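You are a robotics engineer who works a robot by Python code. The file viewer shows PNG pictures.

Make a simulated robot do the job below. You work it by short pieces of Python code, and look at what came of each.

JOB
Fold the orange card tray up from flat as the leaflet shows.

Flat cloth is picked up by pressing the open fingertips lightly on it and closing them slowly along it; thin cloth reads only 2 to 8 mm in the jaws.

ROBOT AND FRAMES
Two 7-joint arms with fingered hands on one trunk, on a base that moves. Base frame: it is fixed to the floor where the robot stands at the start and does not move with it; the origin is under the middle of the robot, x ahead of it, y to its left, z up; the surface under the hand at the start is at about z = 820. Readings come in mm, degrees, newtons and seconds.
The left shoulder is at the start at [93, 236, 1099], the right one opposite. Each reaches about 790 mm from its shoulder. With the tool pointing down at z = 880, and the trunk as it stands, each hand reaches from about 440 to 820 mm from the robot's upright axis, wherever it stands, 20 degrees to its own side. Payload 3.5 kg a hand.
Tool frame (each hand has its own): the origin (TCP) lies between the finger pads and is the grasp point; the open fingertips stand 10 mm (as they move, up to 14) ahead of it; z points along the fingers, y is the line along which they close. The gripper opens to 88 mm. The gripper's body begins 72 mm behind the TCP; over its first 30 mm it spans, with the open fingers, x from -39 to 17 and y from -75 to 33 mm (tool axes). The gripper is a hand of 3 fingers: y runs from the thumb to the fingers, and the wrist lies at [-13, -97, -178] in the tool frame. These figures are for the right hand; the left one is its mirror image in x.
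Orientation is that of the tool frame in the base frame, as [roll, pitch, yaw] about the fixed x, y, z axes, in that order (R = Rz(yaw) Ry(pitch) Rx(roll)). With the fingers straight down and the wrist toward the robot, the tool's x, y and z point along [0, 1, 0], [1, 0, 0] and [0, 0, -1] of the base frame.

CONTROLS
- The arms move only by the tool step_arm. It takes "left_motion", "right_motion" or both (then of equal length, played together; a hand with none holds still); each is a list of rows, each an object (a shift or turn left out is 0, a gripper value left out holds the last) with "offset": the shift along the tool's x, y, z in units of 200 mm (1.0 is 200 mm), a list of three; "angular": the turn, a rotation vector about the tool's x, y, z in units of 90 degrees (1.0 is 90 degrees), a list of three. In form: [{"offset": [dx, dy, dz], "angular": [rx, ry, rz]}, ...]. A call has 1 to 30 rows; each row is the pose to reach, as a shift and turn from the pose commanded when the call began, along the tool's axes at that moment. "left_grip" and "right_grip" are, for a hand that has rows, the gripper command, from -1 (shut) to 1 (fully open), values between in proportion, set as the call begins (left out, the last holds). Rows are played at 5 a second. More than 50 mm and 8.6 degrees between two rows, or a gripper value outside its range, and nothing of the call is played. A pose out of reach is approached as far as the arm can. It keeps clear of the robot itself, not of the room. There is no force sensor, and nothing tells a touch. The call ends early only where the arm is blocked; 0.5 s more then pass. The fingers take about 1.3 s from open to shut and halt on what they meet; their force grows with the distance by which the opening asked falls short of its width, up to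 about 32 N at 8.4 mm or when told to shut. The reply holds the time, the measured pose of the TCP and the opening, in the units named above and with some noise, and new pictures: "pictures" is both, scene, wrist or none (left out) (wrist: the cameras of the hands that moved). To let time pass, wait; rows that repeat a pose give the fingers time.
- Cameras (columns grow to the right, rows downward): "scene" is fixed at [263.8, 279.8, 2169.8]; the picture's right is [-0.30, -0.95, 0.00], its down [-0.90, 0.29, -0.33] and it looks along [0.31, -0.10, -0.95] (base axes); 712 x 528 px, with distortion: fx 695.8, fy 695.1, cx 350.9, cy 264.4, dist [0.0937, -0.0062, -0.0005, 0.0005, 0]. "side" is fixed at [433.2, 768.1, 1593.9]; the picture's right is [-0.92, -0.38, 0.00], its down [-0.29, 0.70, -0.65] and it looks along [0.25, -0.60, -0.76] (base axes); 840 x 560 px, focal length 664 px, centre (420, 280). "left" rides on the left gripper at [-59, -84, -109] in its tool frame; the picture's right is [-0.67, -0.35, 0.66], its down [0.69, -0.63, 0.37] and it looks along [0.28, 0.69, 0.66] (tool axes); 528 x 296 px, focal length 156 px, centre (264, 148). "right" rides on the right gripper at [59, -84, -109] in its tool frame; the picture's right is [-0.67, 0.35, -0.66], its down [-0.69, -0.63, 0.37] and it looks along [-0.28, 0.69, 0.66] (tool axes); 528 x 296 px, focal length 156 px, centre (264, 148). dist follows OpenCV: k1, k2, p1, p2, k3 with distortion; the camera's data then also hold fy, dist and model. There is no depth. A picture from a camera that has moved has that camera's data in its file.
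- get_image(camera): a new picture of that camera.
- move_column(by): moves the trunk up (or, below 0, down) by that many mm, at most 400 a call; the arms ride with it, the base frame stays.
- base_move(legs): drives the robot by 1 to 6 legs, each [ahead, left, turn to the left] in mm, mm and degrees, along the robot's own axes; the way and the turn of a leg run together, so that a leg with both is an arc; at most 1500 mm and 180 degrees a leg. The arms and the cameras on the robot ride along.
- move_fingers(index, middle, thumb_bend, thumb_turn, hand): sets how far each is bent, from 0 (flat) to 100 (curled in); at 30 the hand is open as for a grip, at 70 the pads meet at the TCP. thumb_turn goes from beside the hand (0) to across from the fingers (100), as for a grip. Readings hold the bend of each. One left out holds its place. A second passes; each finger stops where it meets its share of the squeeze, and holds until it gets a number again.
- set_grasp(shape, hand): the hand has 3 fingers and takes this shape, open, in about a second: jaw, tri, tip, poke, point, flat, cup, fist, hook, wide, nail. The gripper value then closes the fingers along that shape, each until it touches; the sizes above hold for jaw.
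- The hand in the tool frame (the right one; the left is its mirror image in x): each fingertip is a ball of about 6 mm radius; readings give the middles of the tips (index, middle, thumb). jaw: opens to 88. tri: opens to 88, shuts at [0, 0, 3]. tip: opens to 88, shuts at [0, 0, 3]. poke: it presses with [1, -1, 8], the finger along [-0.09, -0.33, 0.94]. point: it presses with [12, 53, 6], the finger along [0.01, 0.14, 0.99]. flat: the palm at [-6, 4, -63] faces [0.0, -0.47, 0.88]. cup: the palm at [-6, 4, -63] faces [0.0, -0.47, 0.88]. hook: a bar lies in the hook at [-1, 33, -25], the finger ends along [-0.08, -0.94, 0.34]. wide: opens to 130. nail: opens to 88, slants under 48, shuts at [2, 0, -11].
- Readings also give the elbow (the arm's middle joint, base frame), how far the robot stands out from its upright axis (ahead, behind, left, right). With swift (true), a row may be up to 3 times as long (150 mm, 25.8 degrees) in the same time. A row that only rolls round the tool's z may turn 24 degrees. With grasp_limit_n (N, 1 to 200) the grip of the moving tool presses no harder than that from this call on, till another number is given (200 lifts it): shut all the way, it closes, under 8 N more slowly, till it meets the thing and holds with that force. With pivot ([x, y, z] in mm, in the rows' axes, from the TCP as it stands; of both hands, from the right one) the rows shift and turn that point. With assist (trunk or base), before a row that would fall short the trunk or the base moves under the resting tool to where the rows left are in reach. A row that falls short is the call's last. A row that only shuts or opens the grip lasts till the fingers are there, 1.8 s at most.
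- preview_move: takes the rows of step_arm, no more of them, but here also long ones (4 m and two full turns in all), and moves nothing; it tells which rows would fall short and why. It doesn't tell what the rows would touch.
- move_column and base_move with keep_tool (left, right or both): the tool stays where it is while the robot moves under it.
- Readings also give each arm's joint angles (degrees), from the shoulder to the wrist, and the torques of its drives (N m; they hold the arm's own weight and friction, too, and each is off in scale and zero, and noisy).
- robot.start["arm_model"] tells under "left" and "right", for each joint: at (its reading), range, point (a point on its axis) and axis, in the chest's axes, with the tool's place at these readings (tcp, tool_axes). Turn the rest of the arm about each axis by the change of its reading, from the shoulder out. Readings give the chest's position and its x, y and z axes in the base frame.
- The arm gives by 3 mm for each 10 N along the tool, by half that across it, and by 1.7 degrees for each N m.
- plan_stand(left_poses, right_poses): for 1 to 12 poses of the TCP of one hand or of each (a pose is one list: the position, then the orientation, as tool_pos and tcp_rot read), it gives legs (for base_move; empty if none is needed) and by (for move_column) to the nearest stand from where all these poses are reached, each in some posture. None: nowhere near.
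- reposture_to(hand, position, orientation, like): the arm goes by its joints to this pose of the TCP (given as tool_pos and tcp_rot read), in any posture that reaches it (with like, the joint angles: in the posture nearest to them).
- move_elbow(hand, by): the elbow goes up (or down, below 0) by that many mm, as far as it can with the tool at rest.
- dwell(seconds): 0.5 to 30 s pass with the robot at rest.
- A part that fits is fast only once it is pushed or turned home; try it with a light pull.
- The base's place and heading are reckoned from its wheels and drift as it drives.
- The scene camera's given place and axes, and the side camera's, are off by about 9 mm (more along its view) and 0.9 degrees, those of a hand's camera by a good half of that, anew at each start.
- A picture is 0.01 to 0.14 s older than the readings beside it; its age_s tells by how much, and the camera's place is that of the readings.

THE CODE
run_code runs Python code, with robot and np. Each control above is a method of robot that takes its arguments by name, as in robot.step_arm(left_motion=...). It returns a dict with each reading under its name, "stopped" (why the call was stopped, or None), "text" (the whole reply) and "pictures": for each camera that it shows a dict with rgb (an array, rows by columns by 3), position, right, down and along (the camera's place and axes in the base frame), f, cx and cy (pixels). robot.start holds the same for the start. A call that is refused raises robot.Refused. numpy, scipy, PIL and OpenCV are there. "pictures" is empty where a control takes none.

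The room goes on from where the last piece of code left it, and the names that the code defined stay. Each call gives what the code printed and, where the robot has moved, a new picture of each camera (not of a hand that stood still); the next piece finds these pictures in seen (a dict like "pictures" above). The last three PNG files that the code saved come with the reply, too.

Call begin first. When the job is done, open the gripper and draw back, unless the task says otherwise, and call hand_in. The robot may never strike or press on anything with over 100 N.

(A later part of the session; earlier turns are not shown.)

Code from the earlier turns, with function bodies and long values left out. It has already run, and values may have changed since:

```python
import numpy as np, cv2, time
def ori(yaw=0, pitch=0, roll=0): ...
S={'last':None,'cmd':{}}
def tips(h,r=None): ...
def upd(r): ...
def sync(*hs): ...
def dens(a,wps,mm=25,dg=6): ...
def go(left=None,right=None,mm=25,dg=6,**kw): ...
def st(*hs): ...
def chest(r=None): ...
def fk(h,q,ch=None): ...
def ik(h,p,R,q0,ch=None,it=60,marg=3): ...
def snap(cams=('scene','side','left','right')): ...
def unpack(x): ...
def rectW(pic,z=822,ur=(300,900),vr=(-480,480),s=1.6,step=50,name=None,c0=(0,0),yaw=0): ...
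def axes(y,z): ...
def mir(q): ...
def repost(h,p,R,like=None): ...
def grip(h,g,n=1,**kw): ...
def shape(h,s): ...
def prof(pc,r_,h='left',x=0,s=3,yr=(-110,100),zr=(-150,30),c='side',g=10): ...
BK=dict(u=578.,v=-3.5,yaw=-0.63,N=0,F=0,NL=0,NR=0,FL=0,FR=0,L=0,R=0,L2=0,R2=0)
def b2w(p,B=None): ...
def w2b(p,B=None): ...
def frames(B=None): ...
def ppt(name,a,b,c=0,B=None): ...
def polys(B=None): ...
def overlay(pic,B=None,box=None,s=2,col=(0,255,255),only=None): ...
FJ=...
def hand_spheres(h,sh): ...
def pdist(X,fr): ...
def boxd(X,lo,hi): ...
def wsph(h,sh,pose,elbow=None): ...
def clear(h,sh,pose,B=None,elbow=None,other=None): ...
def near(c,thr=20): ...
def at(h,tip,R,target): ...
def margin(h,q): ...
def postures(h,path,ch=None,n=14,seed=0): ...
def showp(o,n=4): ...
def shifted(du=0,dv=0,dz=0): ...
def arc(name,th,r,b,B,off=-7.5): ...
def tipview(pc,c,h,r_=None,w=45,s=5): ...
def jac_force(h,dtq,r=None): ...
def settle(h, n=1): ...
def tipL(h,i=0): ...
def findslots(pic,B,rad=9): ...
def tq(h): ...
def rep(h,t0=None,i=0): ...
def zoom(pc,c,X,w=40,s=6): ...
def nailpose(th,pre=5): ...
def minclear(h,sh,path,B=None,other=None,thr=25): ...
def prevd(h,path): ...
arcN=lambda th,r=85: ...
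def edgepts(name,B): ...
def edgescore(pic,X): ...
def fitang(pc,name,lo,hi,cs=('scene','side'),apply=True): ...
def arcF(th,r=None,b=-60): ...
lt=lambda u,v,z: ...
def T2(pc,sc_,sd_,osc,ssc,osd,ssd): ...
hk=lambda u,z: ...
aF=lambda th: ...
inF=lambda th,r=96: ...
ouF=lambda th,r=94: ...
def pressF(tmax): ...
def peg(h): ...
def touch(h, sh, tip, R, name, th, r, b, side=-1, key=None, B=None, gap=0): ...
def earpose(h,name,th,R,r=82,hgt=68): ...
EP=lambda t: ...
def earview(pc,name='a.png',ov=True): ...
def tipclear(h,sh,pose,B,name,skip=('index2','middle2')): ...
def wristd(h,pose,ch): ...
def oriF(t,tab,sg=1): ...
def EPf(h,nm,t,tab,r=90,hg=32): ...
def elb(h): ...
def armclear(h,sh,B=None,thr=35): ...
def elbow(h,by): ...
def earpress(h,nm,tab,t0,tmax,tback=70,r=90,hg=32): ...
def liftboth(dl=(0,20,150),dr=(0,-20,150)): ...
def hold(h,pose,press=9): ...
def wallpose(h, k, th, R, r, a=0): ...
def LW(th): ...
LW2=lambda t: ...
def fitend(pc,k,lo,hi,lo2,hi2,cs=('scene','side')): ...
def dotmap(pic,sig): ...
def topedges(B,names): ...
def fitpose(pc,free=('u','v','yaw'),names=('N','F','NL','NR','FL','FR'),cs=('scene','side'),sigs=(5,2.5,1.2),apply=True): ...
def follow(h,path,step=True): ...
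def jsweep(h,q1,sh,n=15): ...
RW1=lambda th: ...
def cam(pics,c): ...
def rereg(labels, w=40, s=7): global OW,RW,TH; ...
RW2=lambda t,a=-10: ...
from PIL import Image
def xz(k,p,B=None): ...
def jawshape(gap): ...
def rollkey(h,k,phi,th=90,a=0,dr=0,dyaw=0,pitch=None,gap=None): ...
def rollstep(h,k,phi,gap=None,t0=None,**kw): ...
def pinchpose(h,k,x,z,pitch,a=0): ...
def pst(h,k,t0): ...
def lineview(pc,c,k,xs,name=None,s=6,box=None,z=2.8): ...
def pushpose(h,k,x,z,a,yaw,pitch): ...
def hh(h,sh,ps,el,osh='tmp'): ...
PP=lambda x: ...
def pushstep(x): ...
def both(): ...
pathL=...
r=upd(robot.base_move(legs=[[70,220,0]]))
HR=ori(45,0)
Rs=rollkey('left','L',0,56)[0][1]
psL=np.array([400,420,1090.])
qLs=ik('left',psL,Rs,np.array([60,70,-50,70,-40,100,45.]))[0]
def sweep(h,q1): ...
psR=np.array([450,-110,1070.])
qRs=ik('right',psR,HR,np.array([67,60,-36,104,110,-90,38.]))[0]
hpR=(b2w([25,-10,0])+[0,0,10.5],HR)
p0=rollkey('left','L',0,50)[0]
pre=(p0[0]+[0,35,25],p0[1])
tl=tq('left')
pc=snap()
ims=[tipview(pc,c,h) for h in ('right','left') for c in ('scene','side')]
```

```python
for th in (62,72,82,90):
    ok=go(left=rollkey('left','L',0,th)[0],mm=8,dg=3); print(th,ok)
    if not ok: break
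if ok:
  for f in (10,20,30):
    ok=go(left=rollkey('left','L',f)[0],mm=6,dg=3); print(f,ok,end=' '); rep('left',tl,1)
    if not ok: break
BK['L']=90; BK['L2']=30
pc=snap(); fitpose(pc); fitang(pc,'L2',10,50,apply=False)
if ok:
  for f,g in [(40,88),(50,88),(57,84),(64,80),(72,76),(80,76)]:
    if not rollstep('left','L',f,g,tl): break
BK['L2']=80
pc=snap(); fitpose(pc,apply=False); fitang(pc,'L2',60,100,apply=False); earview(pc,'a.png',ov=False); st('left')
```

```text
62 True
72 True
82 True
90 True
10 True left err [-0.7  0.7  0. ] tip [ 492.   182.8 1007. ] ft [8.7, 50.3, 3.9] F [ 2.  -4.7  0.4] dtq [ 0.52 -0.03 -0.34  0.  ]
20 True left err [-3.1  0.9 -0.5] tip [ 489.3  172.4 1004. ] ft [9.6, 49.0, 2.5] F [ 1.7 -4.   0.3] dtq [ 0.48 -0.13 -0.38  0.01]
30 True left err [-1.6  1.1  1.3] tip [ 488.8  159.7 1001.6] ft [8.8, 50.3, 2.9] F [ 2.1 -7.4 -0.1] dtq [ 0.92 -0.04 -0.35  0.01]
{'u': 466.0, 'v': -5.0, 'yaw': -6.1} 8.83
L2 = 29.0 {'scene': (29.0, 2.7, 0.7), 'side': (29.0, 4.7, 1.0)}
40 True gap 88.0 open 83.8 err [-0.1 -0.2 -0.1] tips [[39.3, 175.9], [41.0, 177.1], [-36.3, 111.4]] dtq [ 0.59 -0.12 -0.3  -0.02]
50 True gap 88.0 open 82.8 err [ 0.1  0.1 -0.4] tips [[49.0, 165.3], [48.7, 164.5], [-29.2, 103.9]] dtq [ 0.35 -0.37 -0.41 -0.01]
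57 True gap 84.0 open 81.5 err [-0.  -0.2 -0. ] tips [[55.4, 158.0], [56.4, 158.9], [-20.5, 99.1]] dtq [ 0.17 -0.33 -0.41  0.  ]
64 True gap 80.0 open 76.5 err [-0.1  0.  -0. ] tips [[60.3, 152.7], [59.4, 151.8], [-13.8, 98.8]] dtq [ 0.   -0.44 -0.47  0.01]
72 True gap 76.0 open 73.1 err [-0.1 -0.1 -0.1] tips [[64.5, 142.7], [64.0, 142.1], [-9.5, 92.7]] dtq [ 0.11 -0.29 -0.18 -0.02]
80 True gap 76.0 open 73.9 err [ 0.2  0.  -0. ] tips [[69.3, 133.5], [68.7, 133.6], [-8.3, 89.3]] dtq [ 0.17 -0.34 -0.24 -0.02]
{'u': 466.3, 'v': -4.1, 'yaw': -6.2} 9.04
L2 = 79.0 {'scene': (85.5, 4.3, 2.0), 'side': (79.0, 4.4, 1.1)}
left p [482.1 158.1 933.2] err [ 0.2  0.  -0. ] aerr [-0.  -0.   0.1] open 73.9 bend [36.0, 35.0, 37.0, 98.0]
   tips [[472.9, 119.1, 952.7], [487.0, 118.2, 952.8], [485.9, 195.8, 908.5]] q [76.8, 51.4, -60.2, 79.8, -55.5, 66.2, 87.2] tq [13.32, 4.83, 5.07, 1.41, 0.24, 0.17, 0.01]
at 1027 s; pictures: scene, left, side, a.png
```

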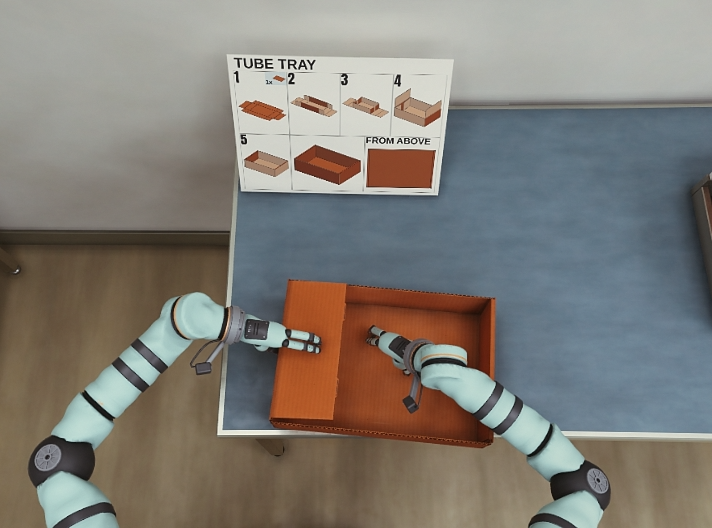

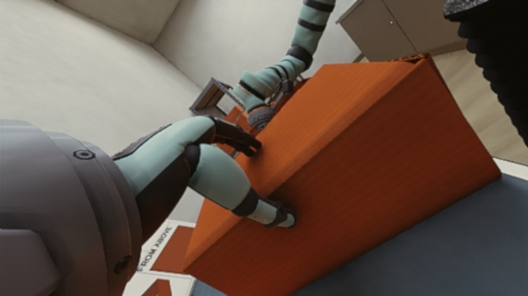

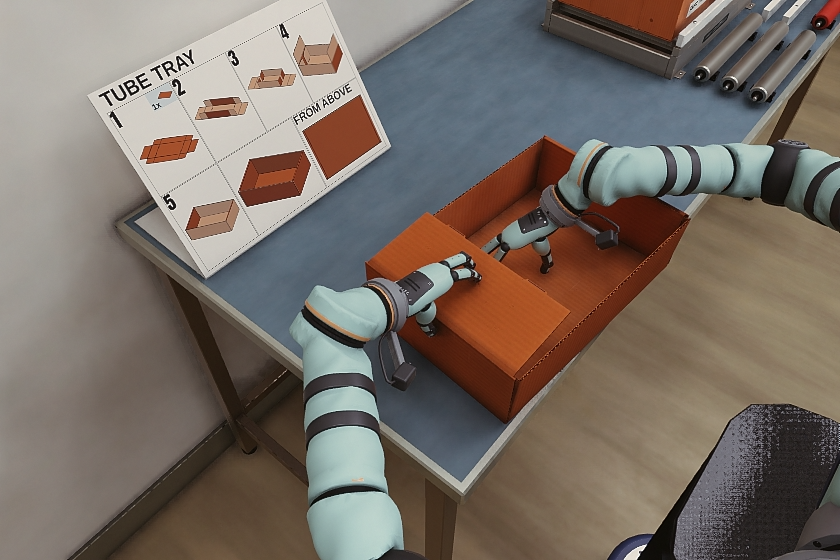

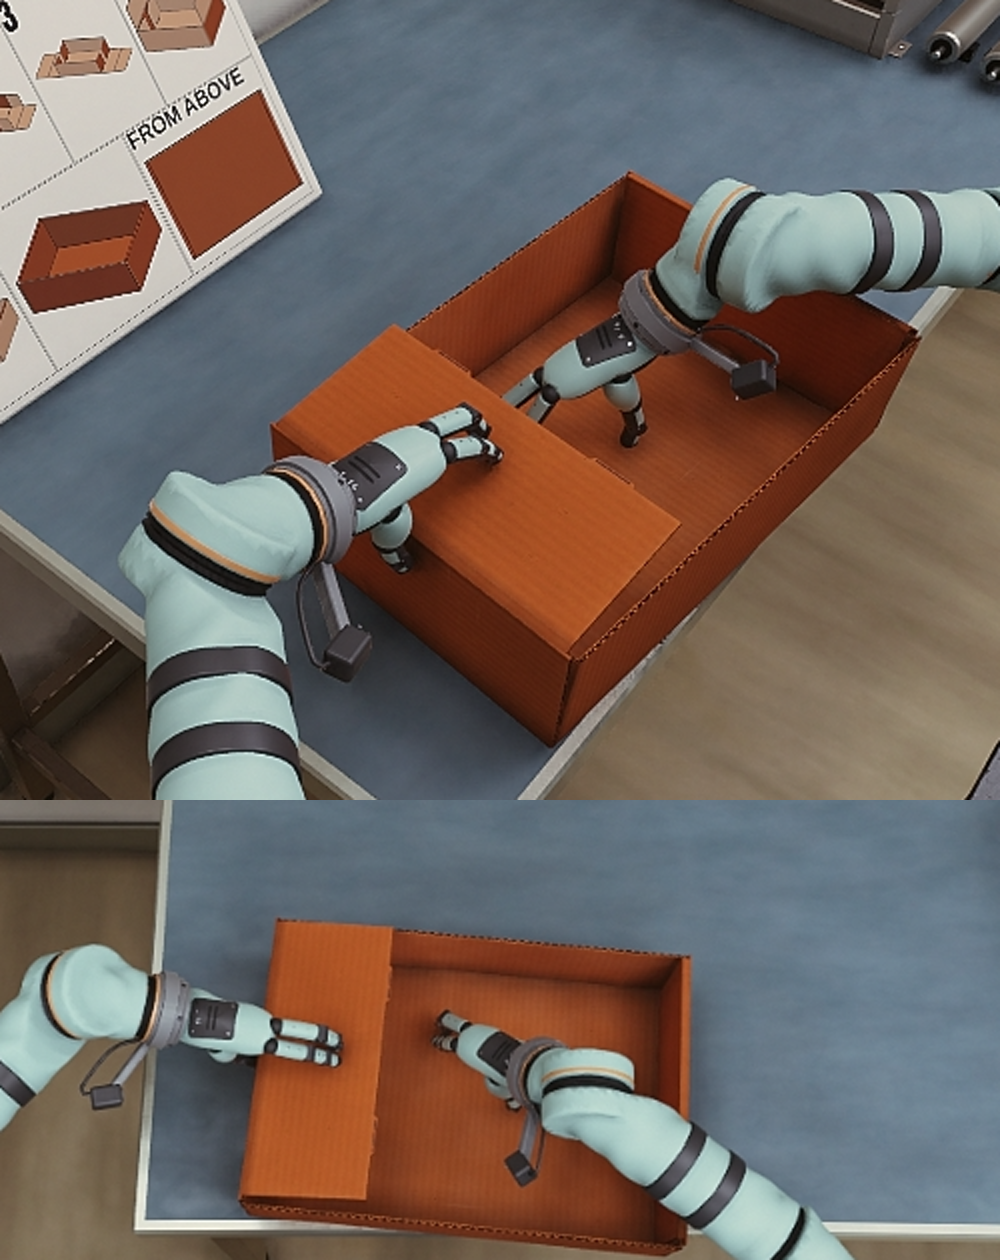

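```python
BK['v']=-3.8
for f,g in [(87,76),(93,72),(100,72),(106,68),(112,64.5)]:
    if not rollstep('left','L',f,g,tl): break
BK['L2']=112
pc=snap(); fitpose(pc,apply=False); earview(pc,'a.png',ov=False)
```

```text
87 True gap 76.0 open 73.4 err [-0.   0.1 -0.1] tips [[69.0, 125.3], [68.5, 125.9], [-11.0, 85.7]] dtq [-0.49 -0.43 -0.34 -0.02]
93 True gap 72.0 open 71.5 err [0.1 0.1 0. ] tips [[70.2, 119.2], [70.4, 118.8], [-8.2, 86.6]] dtq [-0.52 -0.35 -0.38 -0.02]
100 True gap 72.0 open 71.3 err [-0.   0.1 -0. ] tips [[66.7, 113.0], [66.5, 113.2], [-13.2, 84.4]] dtq [-0.66 -0.41 -0.4  -0.01]
106 True gap 68.0 open 69.1 err [ 0.  -0.1  0. ] tips [[69.7, 104.7], [69.7, 104.7], [-6.9, 80.2]] dtq [-0.76 -0.42 -0.45 -0.02]
112 True gap 64.5 open 61.8 err [-0.1  0.1 -0.1] tips [[64.0, 96.0], [64.0, 96.4], [-7.6, 78.0]] dtq [-1.12 -0.48 -0.48 -0.03]
{'u': 466.3, 'v': -3.2, 'yaw': -6.2} 9.56
at 1050 s; pictures: scene, left, side, a.png
```

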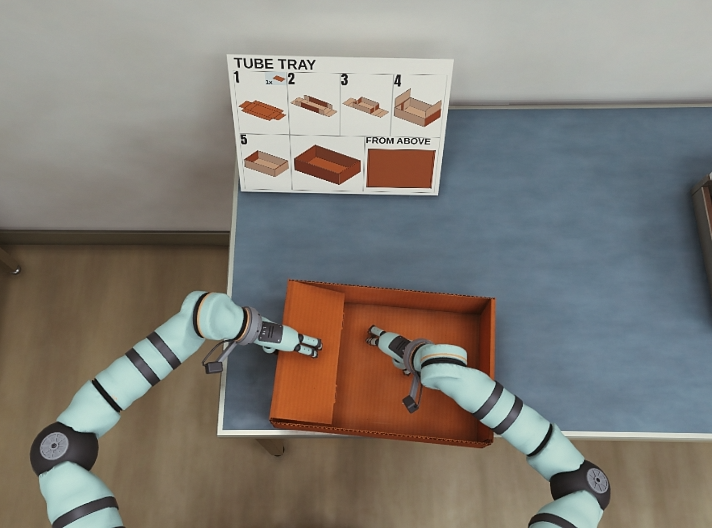

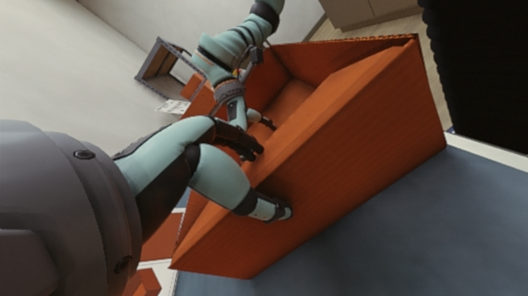

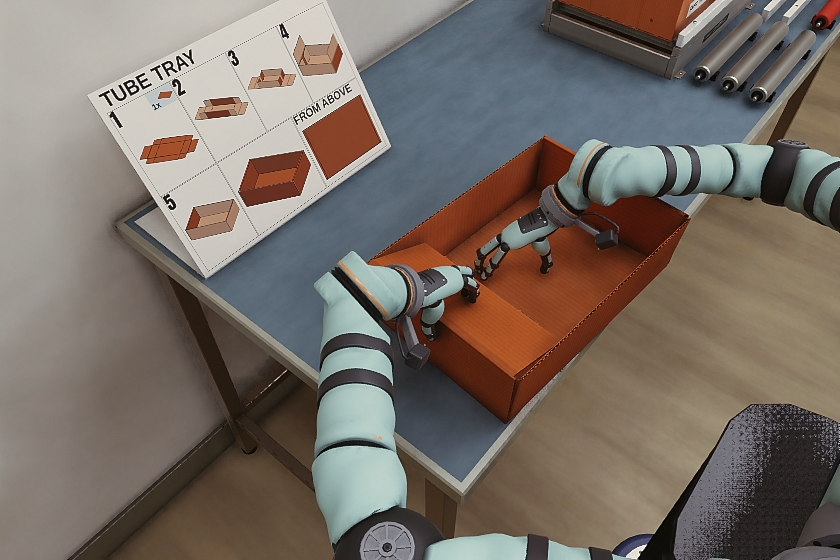

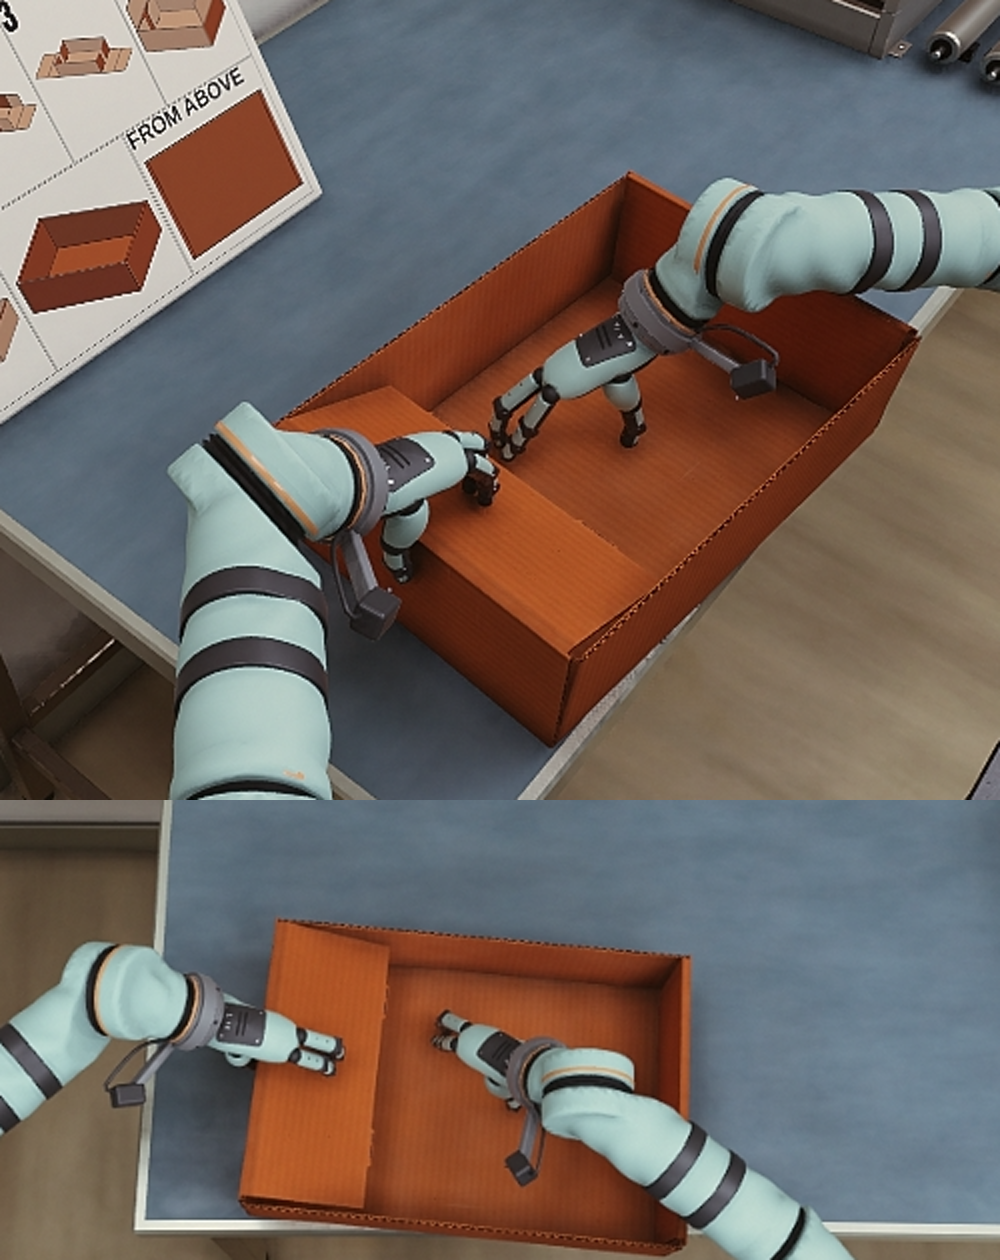

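```python
for f in (120,127,134,141,148,154,160,165,170):
    ok=rollstep('left','L',f,None,tl)
    if not ok: break
if ok:
    go(left=pinchpose('left','L',7,55.5,3),mm=3,dg=2)
    grip('left',-1,n=3); pst('left','L',tl)
BK['L2']=175
pc=snap(); fitpose(pc)
lineview(pc,'right','L',(8.9,20),'b.png',s=5,box=(80,0,330,110))
lineview(pc,'scene','L',(8.9,20),'c.png',s=7)
```

```text
120 True gap 60.5 open 61.0 err [-0. -0. -0.] tips [[62.3, 88.9], [62.7, 87.7], [-8.9, 74.8]] dtq [-0.88 -0.45 -0.44 -0.02]
127 True gap 56.3 open 53.7 err [ 0.  -0.1 -0. ] tips [[58.6, 82.6], [59.2, 83.0], [-8.6, 73.4]] dtq [-1.24 -0.52 -0.49 -0.04]
134 True gap 51.6 open 50.4 err [0.2 0.5 0. ] tips [[54.8, 75.6], [54.9, 76.8], [-9.0, 70.2]] dtq [-0.73 -0.44 -0.16 -0.01]
141 True gap 46.4 open 44.4 err [ 0.1  0.  -0. ] tips [[49.5, 70.2], [50.1, 69.0], [-8.2, 66.6]] dtq [-1.32 -0.66 -0.52 -0.06]
148 True gap 40.7 open 39.3 err [0.8 0.1 0.1] tips [[45.3, 64.7], [45.3, 65.1], [-7.9, 62.3]] dtq [-1.81 -0.58 -0.49 -0.1 ]
154 True gap 35.5 open 33.7 err [-0.  -0.2 -0.1] tips [[39.3, 60.1], [39.1, 59.0], [-8.0, 58.7]] dtq [-1.26 -0.47 -0.31 -0.05]
160 True gap 30.0 open 29.8 err [-0.  -0.1  0. ] tips [[33.2, 60.0], [32.6, 59.1], [-8.7, 59.3]] dtq [-1.71 -0.57 -0.37 -0.05]
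165 True gap 25.2 open 24.1 err [-0.1 -0.  -0. ] tips [[30.1, 56.2], [30.9, 55.6], [-7.2, 56.0]] dtq [-1.72 -0.58 -0.47 -0.05]
170 True gap 20.4 open 22.4 err [-0.1 -0.1 -0.1] tips [[24.7, 54.8], [25.9, 55.1], [-6.2, 55.0]] dtq [-2.   -0.79 -0.15 -0.09]
open 15.6 tips [[20.1, 55.9], [19.5, 55.9], [-5.8, 56.1]] dtq [ 0.3  -3.01  1.43 -0.55 -0.14  0.12  0.  ] bend [65.0, 64.0, 62.0, 100.0]
{'u': 465.9, 'v': -6.8, 'yaw': -6.1} 9.6
at 1091 s; pictures: scene, left, side, b.png, c.png
```

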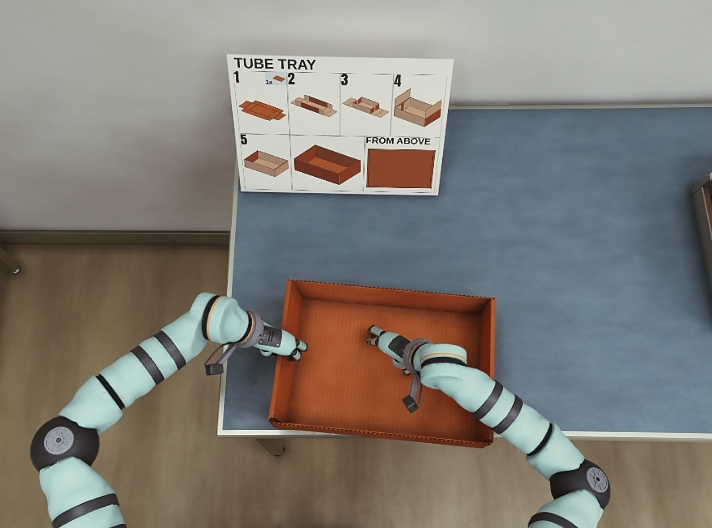

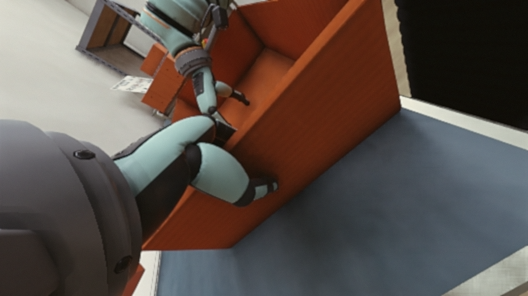

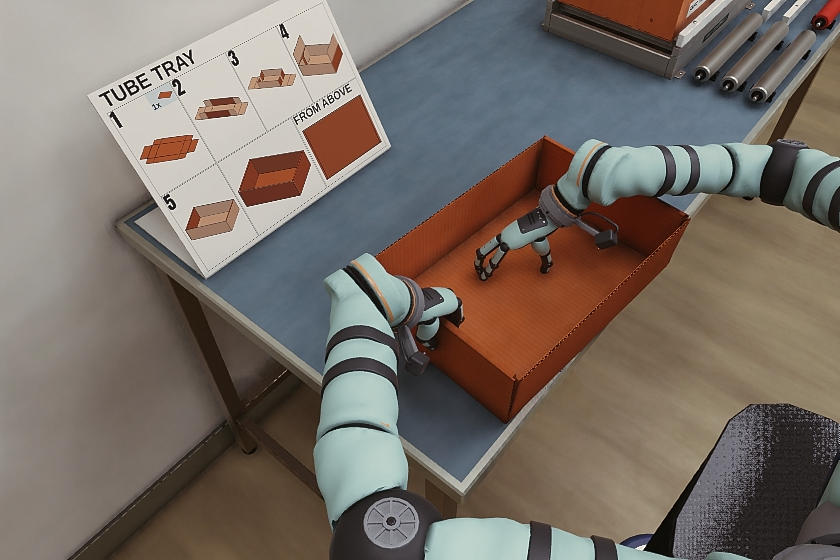

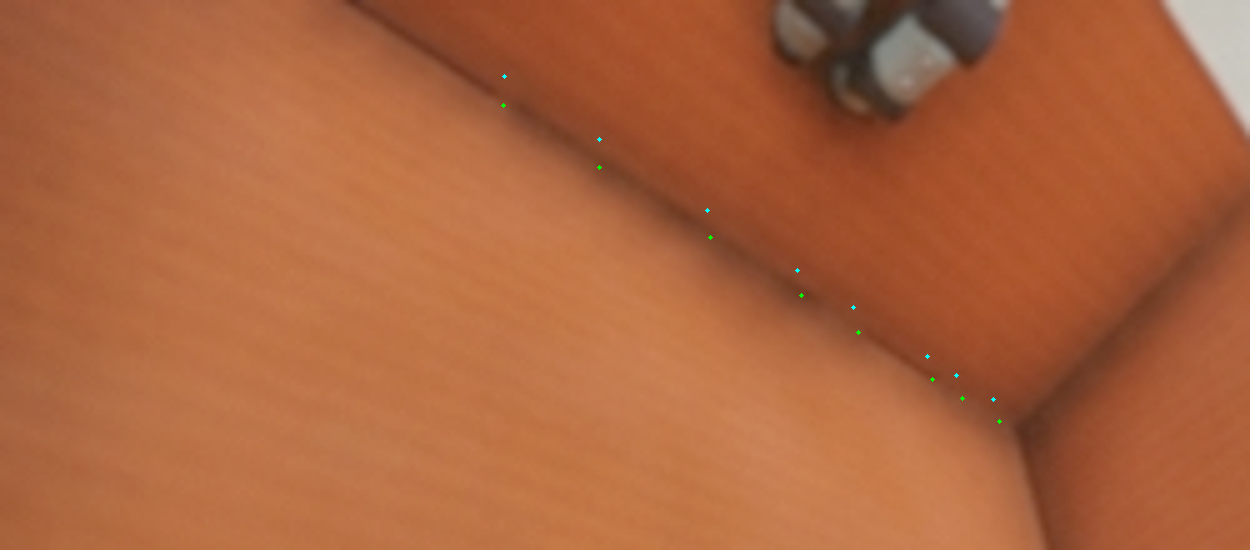

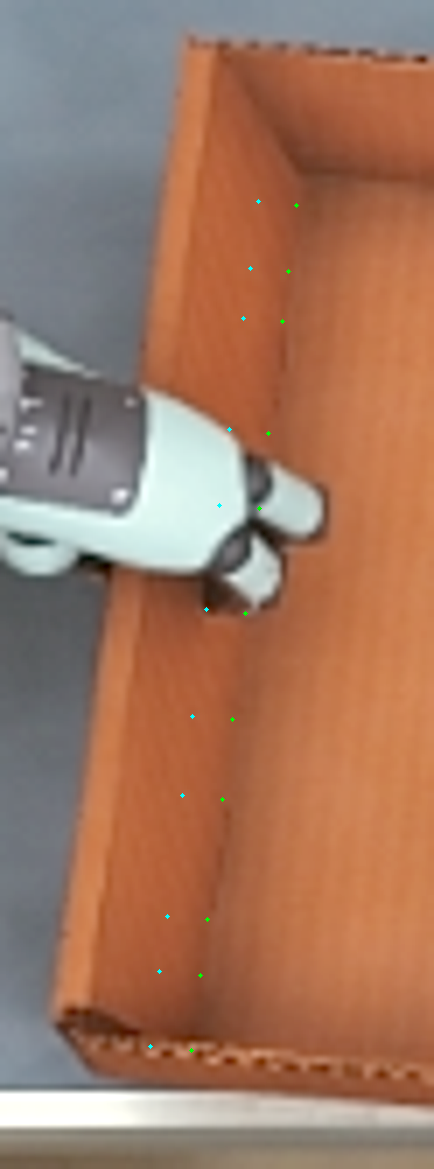

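```python
NM=('N','F','L','R')
fitpose(pc,names=NM)
FJ['tmp']=jawshape(12)
qR=np.array(S['last']['right_joint angles'])
YR=BK['yaw']+84
for pt in (-5,-8):
  for x,z in ((60,40),(42,15),(28,15),(12,15)):
    ps=pushpose('right','L',x,z,1,YR,pt)
    res=ik('right',ps[0],ps[1],qR); el=res[2][3]
    c=clear('right','flat',ps,BK,elbow=el)
    print(pt,x,{k:v for k,v in near(c,60).items() if k in('N','R','F','base')},el.round(),hh('right','flat',ps,el))
go(right=[(hpR[0]+[0,0,12],HR)],mm=5,tol=15)
go(right=[(hpR[0]+[0,0,40],HR)],mm=15)
shape('right','flat'); settle('right')
pA=pushpose('right','L',60,40,1,YR,-7)
print(minclear('right','flat',dens(S['cmd']['right'],[pA]),BK)); print(prevd('right',[pA,pushpose('right','L',42,15,1,YR,-7),pushpose('right','L',10,15,1,YR,-7)]))
print(go(right=[pA],mm=15)); settle('right'); print(armclear('right','flat',thr=60),elb('right').round())
pc=snap(); fitpose(pc,names=NM); pst('left','L',tl); print([w2b(np.array(t)).round(1) for t in tips('left')])
```

```text
{'u': 466.5, 'v': -4.2, 'yaw': -6.1} 10.03
-5 60 {'base': (31.2, 'middle2'), 'N': (30.3, 'arm'), 'R': (27.1, 'arm')} [ 276. -265.  991.] (np.float64(29.7), 'middle2', 'middle1')
-5 42 {'base': (6.2, 'middle2'), 'N': (10.7, 'arm'), 'R': (7.6, 'arm')} [ 277. -249.  977.] (np.float64(33.3), 'middle2', 'middle2')
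-5 28 {'base': (6.2, 'middle2'), 'N': (9.2, 'arm'), 'R': (7.6, 'arm')} [ 282. -238.  976.] (np.float64(23.4), 'middle1', 'middle2')
-5 12 {'base': (6.2, 'middle2'), 'N': (4.2, 'arm'), 'R': (2.8, 'arm')} [ 288. -224.  976.] (np.float64(12.1), 'middle1', 'middle2')
-8 60 {'base': (31.2, 'middle2'), 'N': (38.2, 'arm'), 'R': (34.4, 'arm')} [ 282. -259. 1000.] (np.float64(29.7), 'middle2', 'middle1')
-8 42 {'base': (6.2, 'middle2'), 'N': (19.6, 'arm'), 'R': (16.5, 'arm')} [ 284. -243.  985.] (np.float64(32.6), 'middle1', 'middle2')
-8 28 {'base': (6.2, 'middle2'), 'N': (14.8, 'arm'), 'R': (13.0, 'arm')} [ 289. -232.  985.] (np.float64(22.1), 'middle1', 'middle2')
-8 12 {'base': (6.2, 'middle2'), 'N': (12.3, 'arm'), 'R': (10.8, 'arm')} [ 294. -218.  985.] (np.float64(10.3), 'middle0', 'middle2')
{}
every row is in reach
True
{'base': (32.8, 'middle2'), 'N': (31.8, 'arm'), 'NL': (47.5, 'middle2'), 'NR': (32.7, 'arm'), 'FL': (45.9, 'middle2'), 'L': (50.6, 'middle2'), 'L2': (36.9, 'middle2'), 'R': (28.6, 'arm'), 'R2': (30.1, 'arm'), 'table': (35.6, 'middle2')} [ 278. -260.  992.]
{'u': 465.9, 'v': -6.6, 'yaw': -6.1} 9.93
open 14.1 tips [[13.0, 54.8], [14.8, 53.6], [-6.4, 53.4]] dtq [ 1.02 -3.49  2.13 -1.18 -0.21 -0.48 -0.04] bend [69.0, 67.0, 63.0, 100.0]
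[array([ -6. , 180.5,  53.4]), array([  5. , 178.7,  52.2]), array([ -2.7, 199.9,  52. ])]
at 1103 s; pictures: scene, right, side
```

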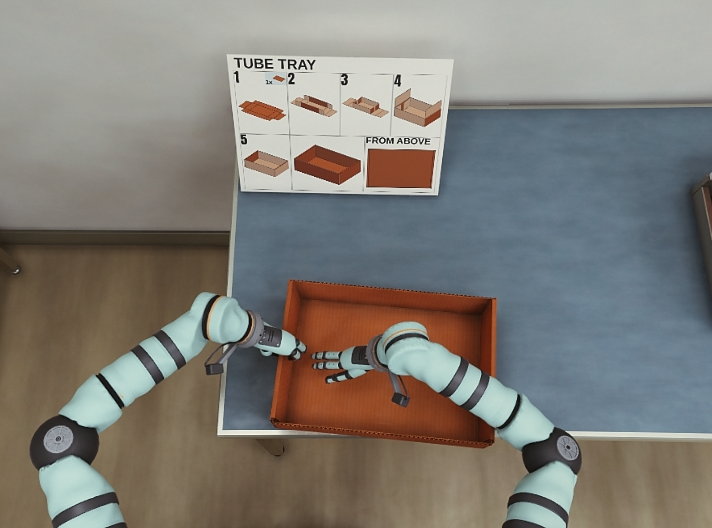

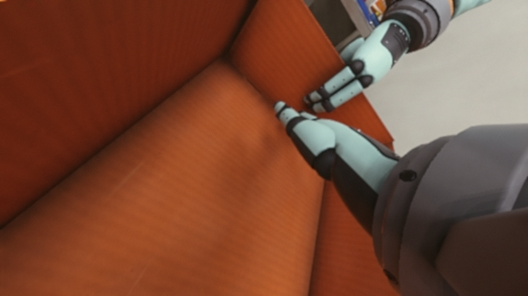

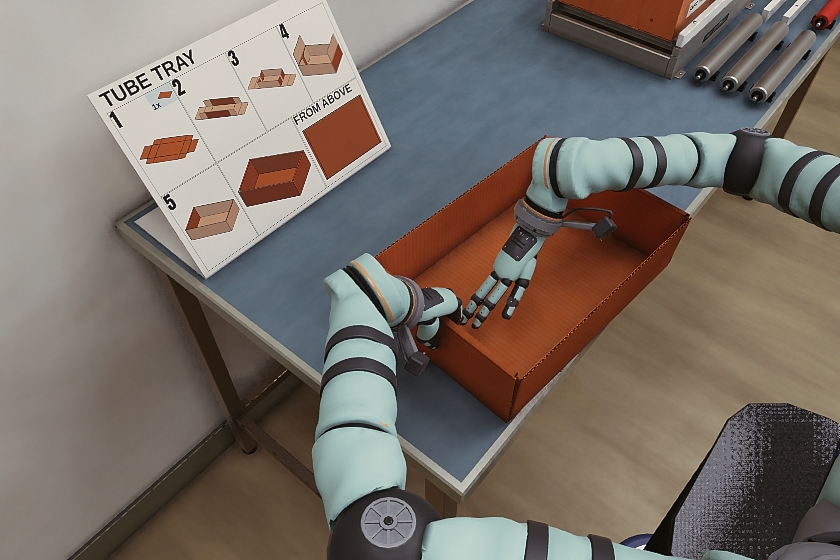

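```python
elbow('right',45); settle('right'); print(elb('right').round())
PPR=lambda x: pushpose('right','L',x,15,1,YR,-6)
go(right=[PPR(42)],mm=10); settle('right'); tr2=tq('right'); print(armclear('right','flat',thr=45),elb('right').round())
def both2():
    r=S['last']
    print('Rtips',[xz('L',np.array(t)).round(1).tolist() for t in tips('right')[:2]],'Lopen',r['left_opening'],'Ltips',[xz('L',np.array(t)).round(1).tolist() for t in tips('left')],'Lbend',r['left_bend'])
    rep('right',tr2,1)
for x in (30,25,21,18,15):
    ok=go(right=[PPR(x)],mm=4); settle('right'); print(x,ok,end=' '); both2()
    if S['last']['left_opening']<8.5: break
pc=snap(); fitpose(pc,names=NM); both2()
lineview(pc,'right','L',(8.9,20),'b.png',s=5,box=(130,0,350,180))
lineview(pc,'scene','L',(8.9,20),'c.png',s=7)
```

```text
right elbow [ 286. -272. 1037.] 
[ 286. -272. 1037.]
{'base': (5.2, 'middle2'), 'N': (29.5, 'cam'), 'NL': (32.9, 'index2'), 'NR': (40.0, 'arm'), 'FL': (32.1, 'middle2'), 'L': (35.4, 'middle2'), 'L2': (19.3, 'middle2'), 'R': (35.7, 'arm'), 'R2': (36.7, 'arm'), 'table': (8.0, 'middle2')} [ 287. -264. 1015.]
30 True Rtips [[36.4, 20.2], [31.5, 15.0]] Lopen 13.9 Ltips [[13.7, 56.1], [14.6, 55.4], [-4.8, 55.9]] Lbend [69.0, 67.0, 63.0, 100.0]
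right err [ 0. -0.  0.] tip [483.9 154.4 834.2] ft [-9.1, 88.4, -16.6] F [ 1.   0.9 -0.6] dtq [-0.31  0.07 -0.04 -0.07]
25 True Rtips [[32.1, 20.8], [27.2, 15.6]] Lopen 9.7 Ltips [[12.6, 55.0], [13.7, 54.5], [-2.9, 56.0]] Lbend [70.0, 68.0, 65.0, 100.0]
right err [0. 0. 0.] tip [483.2 158.8 834.8] ft [-9.1, 88.4, -16.6] F [0.5 0.7 0.1] dtq [-0.05  0.02 -0.03  0.02]
21 True Rtips [[26.3, 20.2], [21.4, 14.8]] Lopen 10.0 Ltips [[12.6, 55.0], [13.7, 54.5], [-2.9, 56.0]] Lbend [70.0, 68.0, 65.0, 100.0]
right err [0. 0. 0.] tip [485.5 164.4 834. ] ft [-9.1, 88.4, -16.6] F [ 0.9  1.2 -0.4] dtq [-0.16  0.01 -0.07 -0.03]
18 True Rtips [[24.4, 20.1], [19.5, 14.8]] Lopen 8.2 Ltips [[12.7, 55.1], [11.8, 54.6], [-4.1, 55.0]] Lbend [70.0, 69.0, 65.0, 100.0]
right err [-0.  0.  0.] tip [486.3 166.2 834. ] ft [-9.1, 88.4, -16.6] F [0.7 0.5 0.3] dtq [-0.12 -0.01 -0.03 -0.02]
{'u': 466.0, 'v': -8.8, 'yaw': -6.3} 10.06
Rtips [[22.3, 20.1], [17.3, 14.8]] Lopen 8.2 Ltips [[10.5, 55.1], [9.6, 54.6], [-6.3, 55.0]] Lbend [70.0, 69.0, 65.0, 100.0]
right err [-0.  0.  0.] tip [486.3 166.2 834. ] ft [-9.1, 88.4, -16.6] F [0.7 0.5 0.3] dtq [-0.12 -0.01 -0.03 -0.02]
at 1117 s; pictures: scene, right, left, side, b.png, c.png
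```

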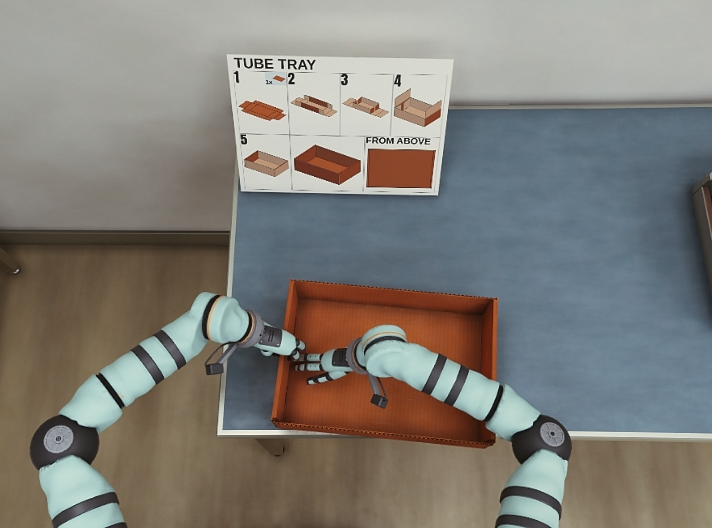

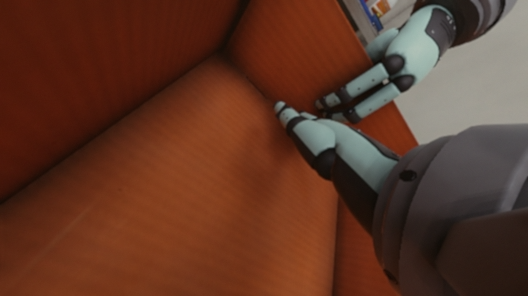

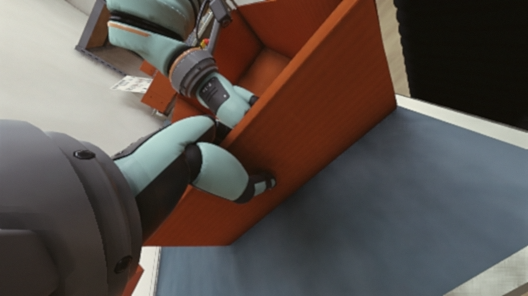

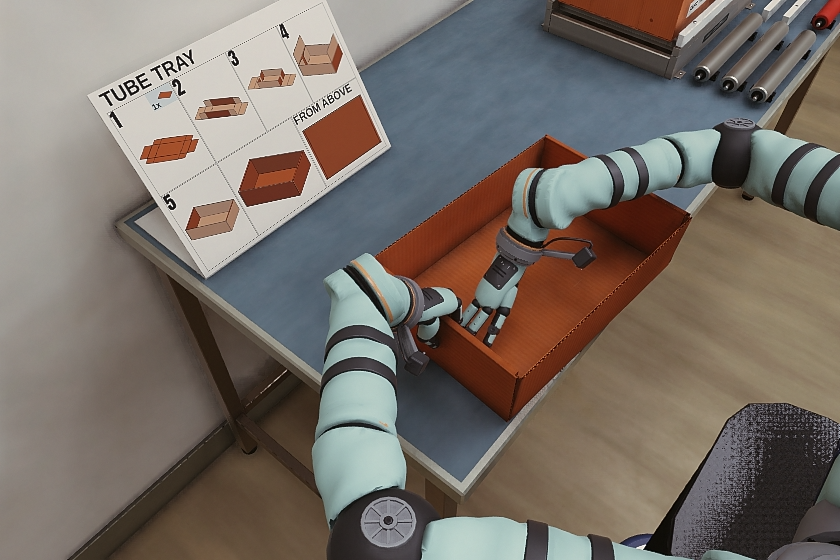

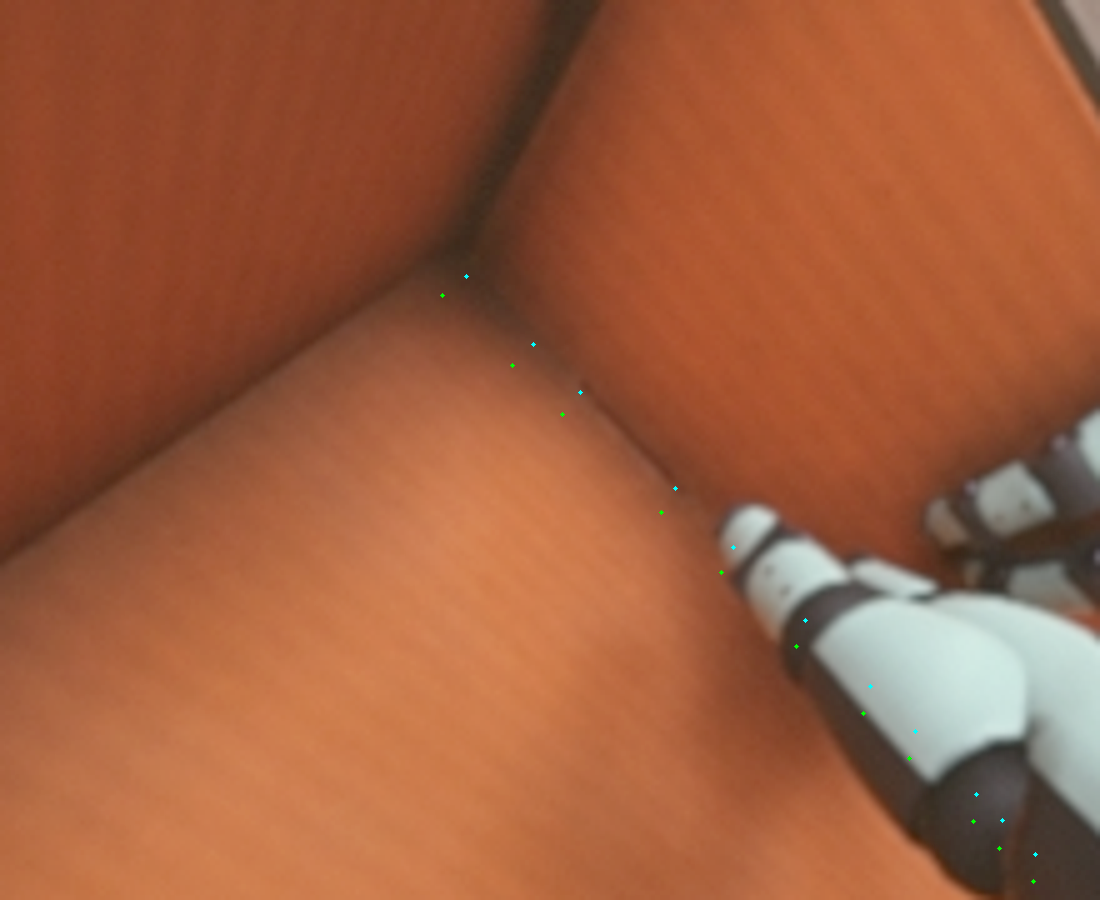

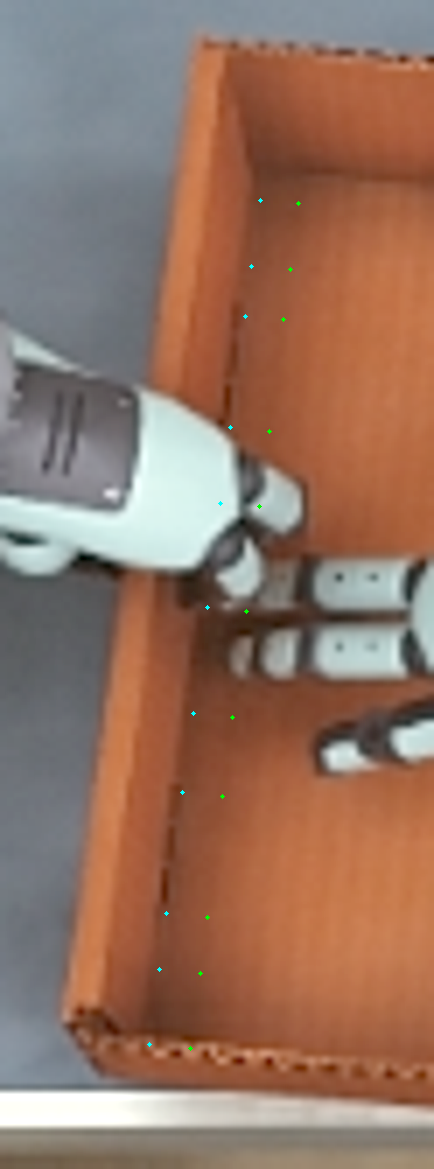

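```python
for x in (13,10.5):
    ok=go(right=[PPR(x)],mm=4); settle('right'); print(x,ok,end=' '); both2()
p,R=S['cmd']['right']; d=b2w([0,1,0])-b2w([0,0,0])
go(right=[(p-d*30,R),(p-d*65+[0,0,15],R)],mm=10); settle('right'); both2()
grip('left',14/44-1,n=3); settle('left'); both2()
grip('left',34/44-1,n=3); settle('left'); both2()
upd(robot.dwell(seconds=2))
pc=snap(); BK['L2']=180; fitpose(pc,names=NM)
lineview(pc,'right','L',(8.9,),'b.png',s=4,box=(128,0,408,200))
lineview(pc,'scene','L',(8.9,),'c.png',s=7)
```

```text
13 True Rtips [[20.1, 19.9], [15.2, 14.6]] Lopen 8.5 Ltips [[9.1, 55.1], [11.1, 54.9], [-5.7, 55.0]] Lbend [70.0, 69.0, 65.0, 100.0]
right err [ 0.  -0.1  0. ] tip [486.2 168.3 833.8] ft [-9.1, 88.4, -16.6] F [ 1.3  1.2 -1. ] dtq [-0.37  0.   -0.04  0.  ]
10.5 True Rtips [[18.0, 21.1], [12.1, 14.3]] Lopen 8.4 Ltips [[8.9, 54.1], [9.3, 54.8], [-6.1, 55.3]] Lbend [70.0, 69.0, 65.0, 100.0]
right err [-0.1 -0.2 -0.2] tip [487.2 171.4 833.5] ft [-8.8, 89.6, -15.2] F [1.3 4.3 0.3] dtq [0.37 0.27 0.41 0.  ]
Rtips [[82.1, 36.7], [76.9, 31.3]] Lopen 8.5 Ltips [[9.8, 55.8], [9.9, 54.6], [-5.5, 55.1]] Lbend [70.0, 69.0, 65.0, 100.0]
right err [-0. -0.  0.] tip [480.5 106.9 850.5] ft [-9.4, 88.7, -16.5] F [-0.4 -1.8  0. ] dtq [-0.31  0.05 -0.08 -0.03]
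Rtips [[82.1, 36.7], [76.9, 31.3]] Lopen 14.7 Ltips [[12.5, 53.6], [12.4, 54.1], [-14.8, 52.8]] Lbend [63.0, 64.0, 63.0, 100.0]
right err [-0. -0.  0.] tip [480.5 106.9 850.5] ft [-9.4, 88.7, -16.5] F [-1.4 -3.2  1.7] dtq [-0.1   0.04 -0.03 -0.06]
Rtips [[82.1, 36.7], [76.9, 31.3]] Lopen 33.5 Ltips [[21.6, 53.9], [23.0, 54.1], [-24.9, 52.8]] Lbend [55.0, 55.0, 55.0, 100.0]
right err [-0. -0.  0.] tip [480.5 106.9 850.5] ft [-9.4, 88.7, -16.5] F [ 0.1 -2.2  0.2] dtq [-0.58  0.09 -0.04 -0.07]
{'u': 466.0, 'v': -8.7, 'yaw': -6.3} 10.27
at 1133 s; pictures: scene, right, left, side, b.png, c.png
```

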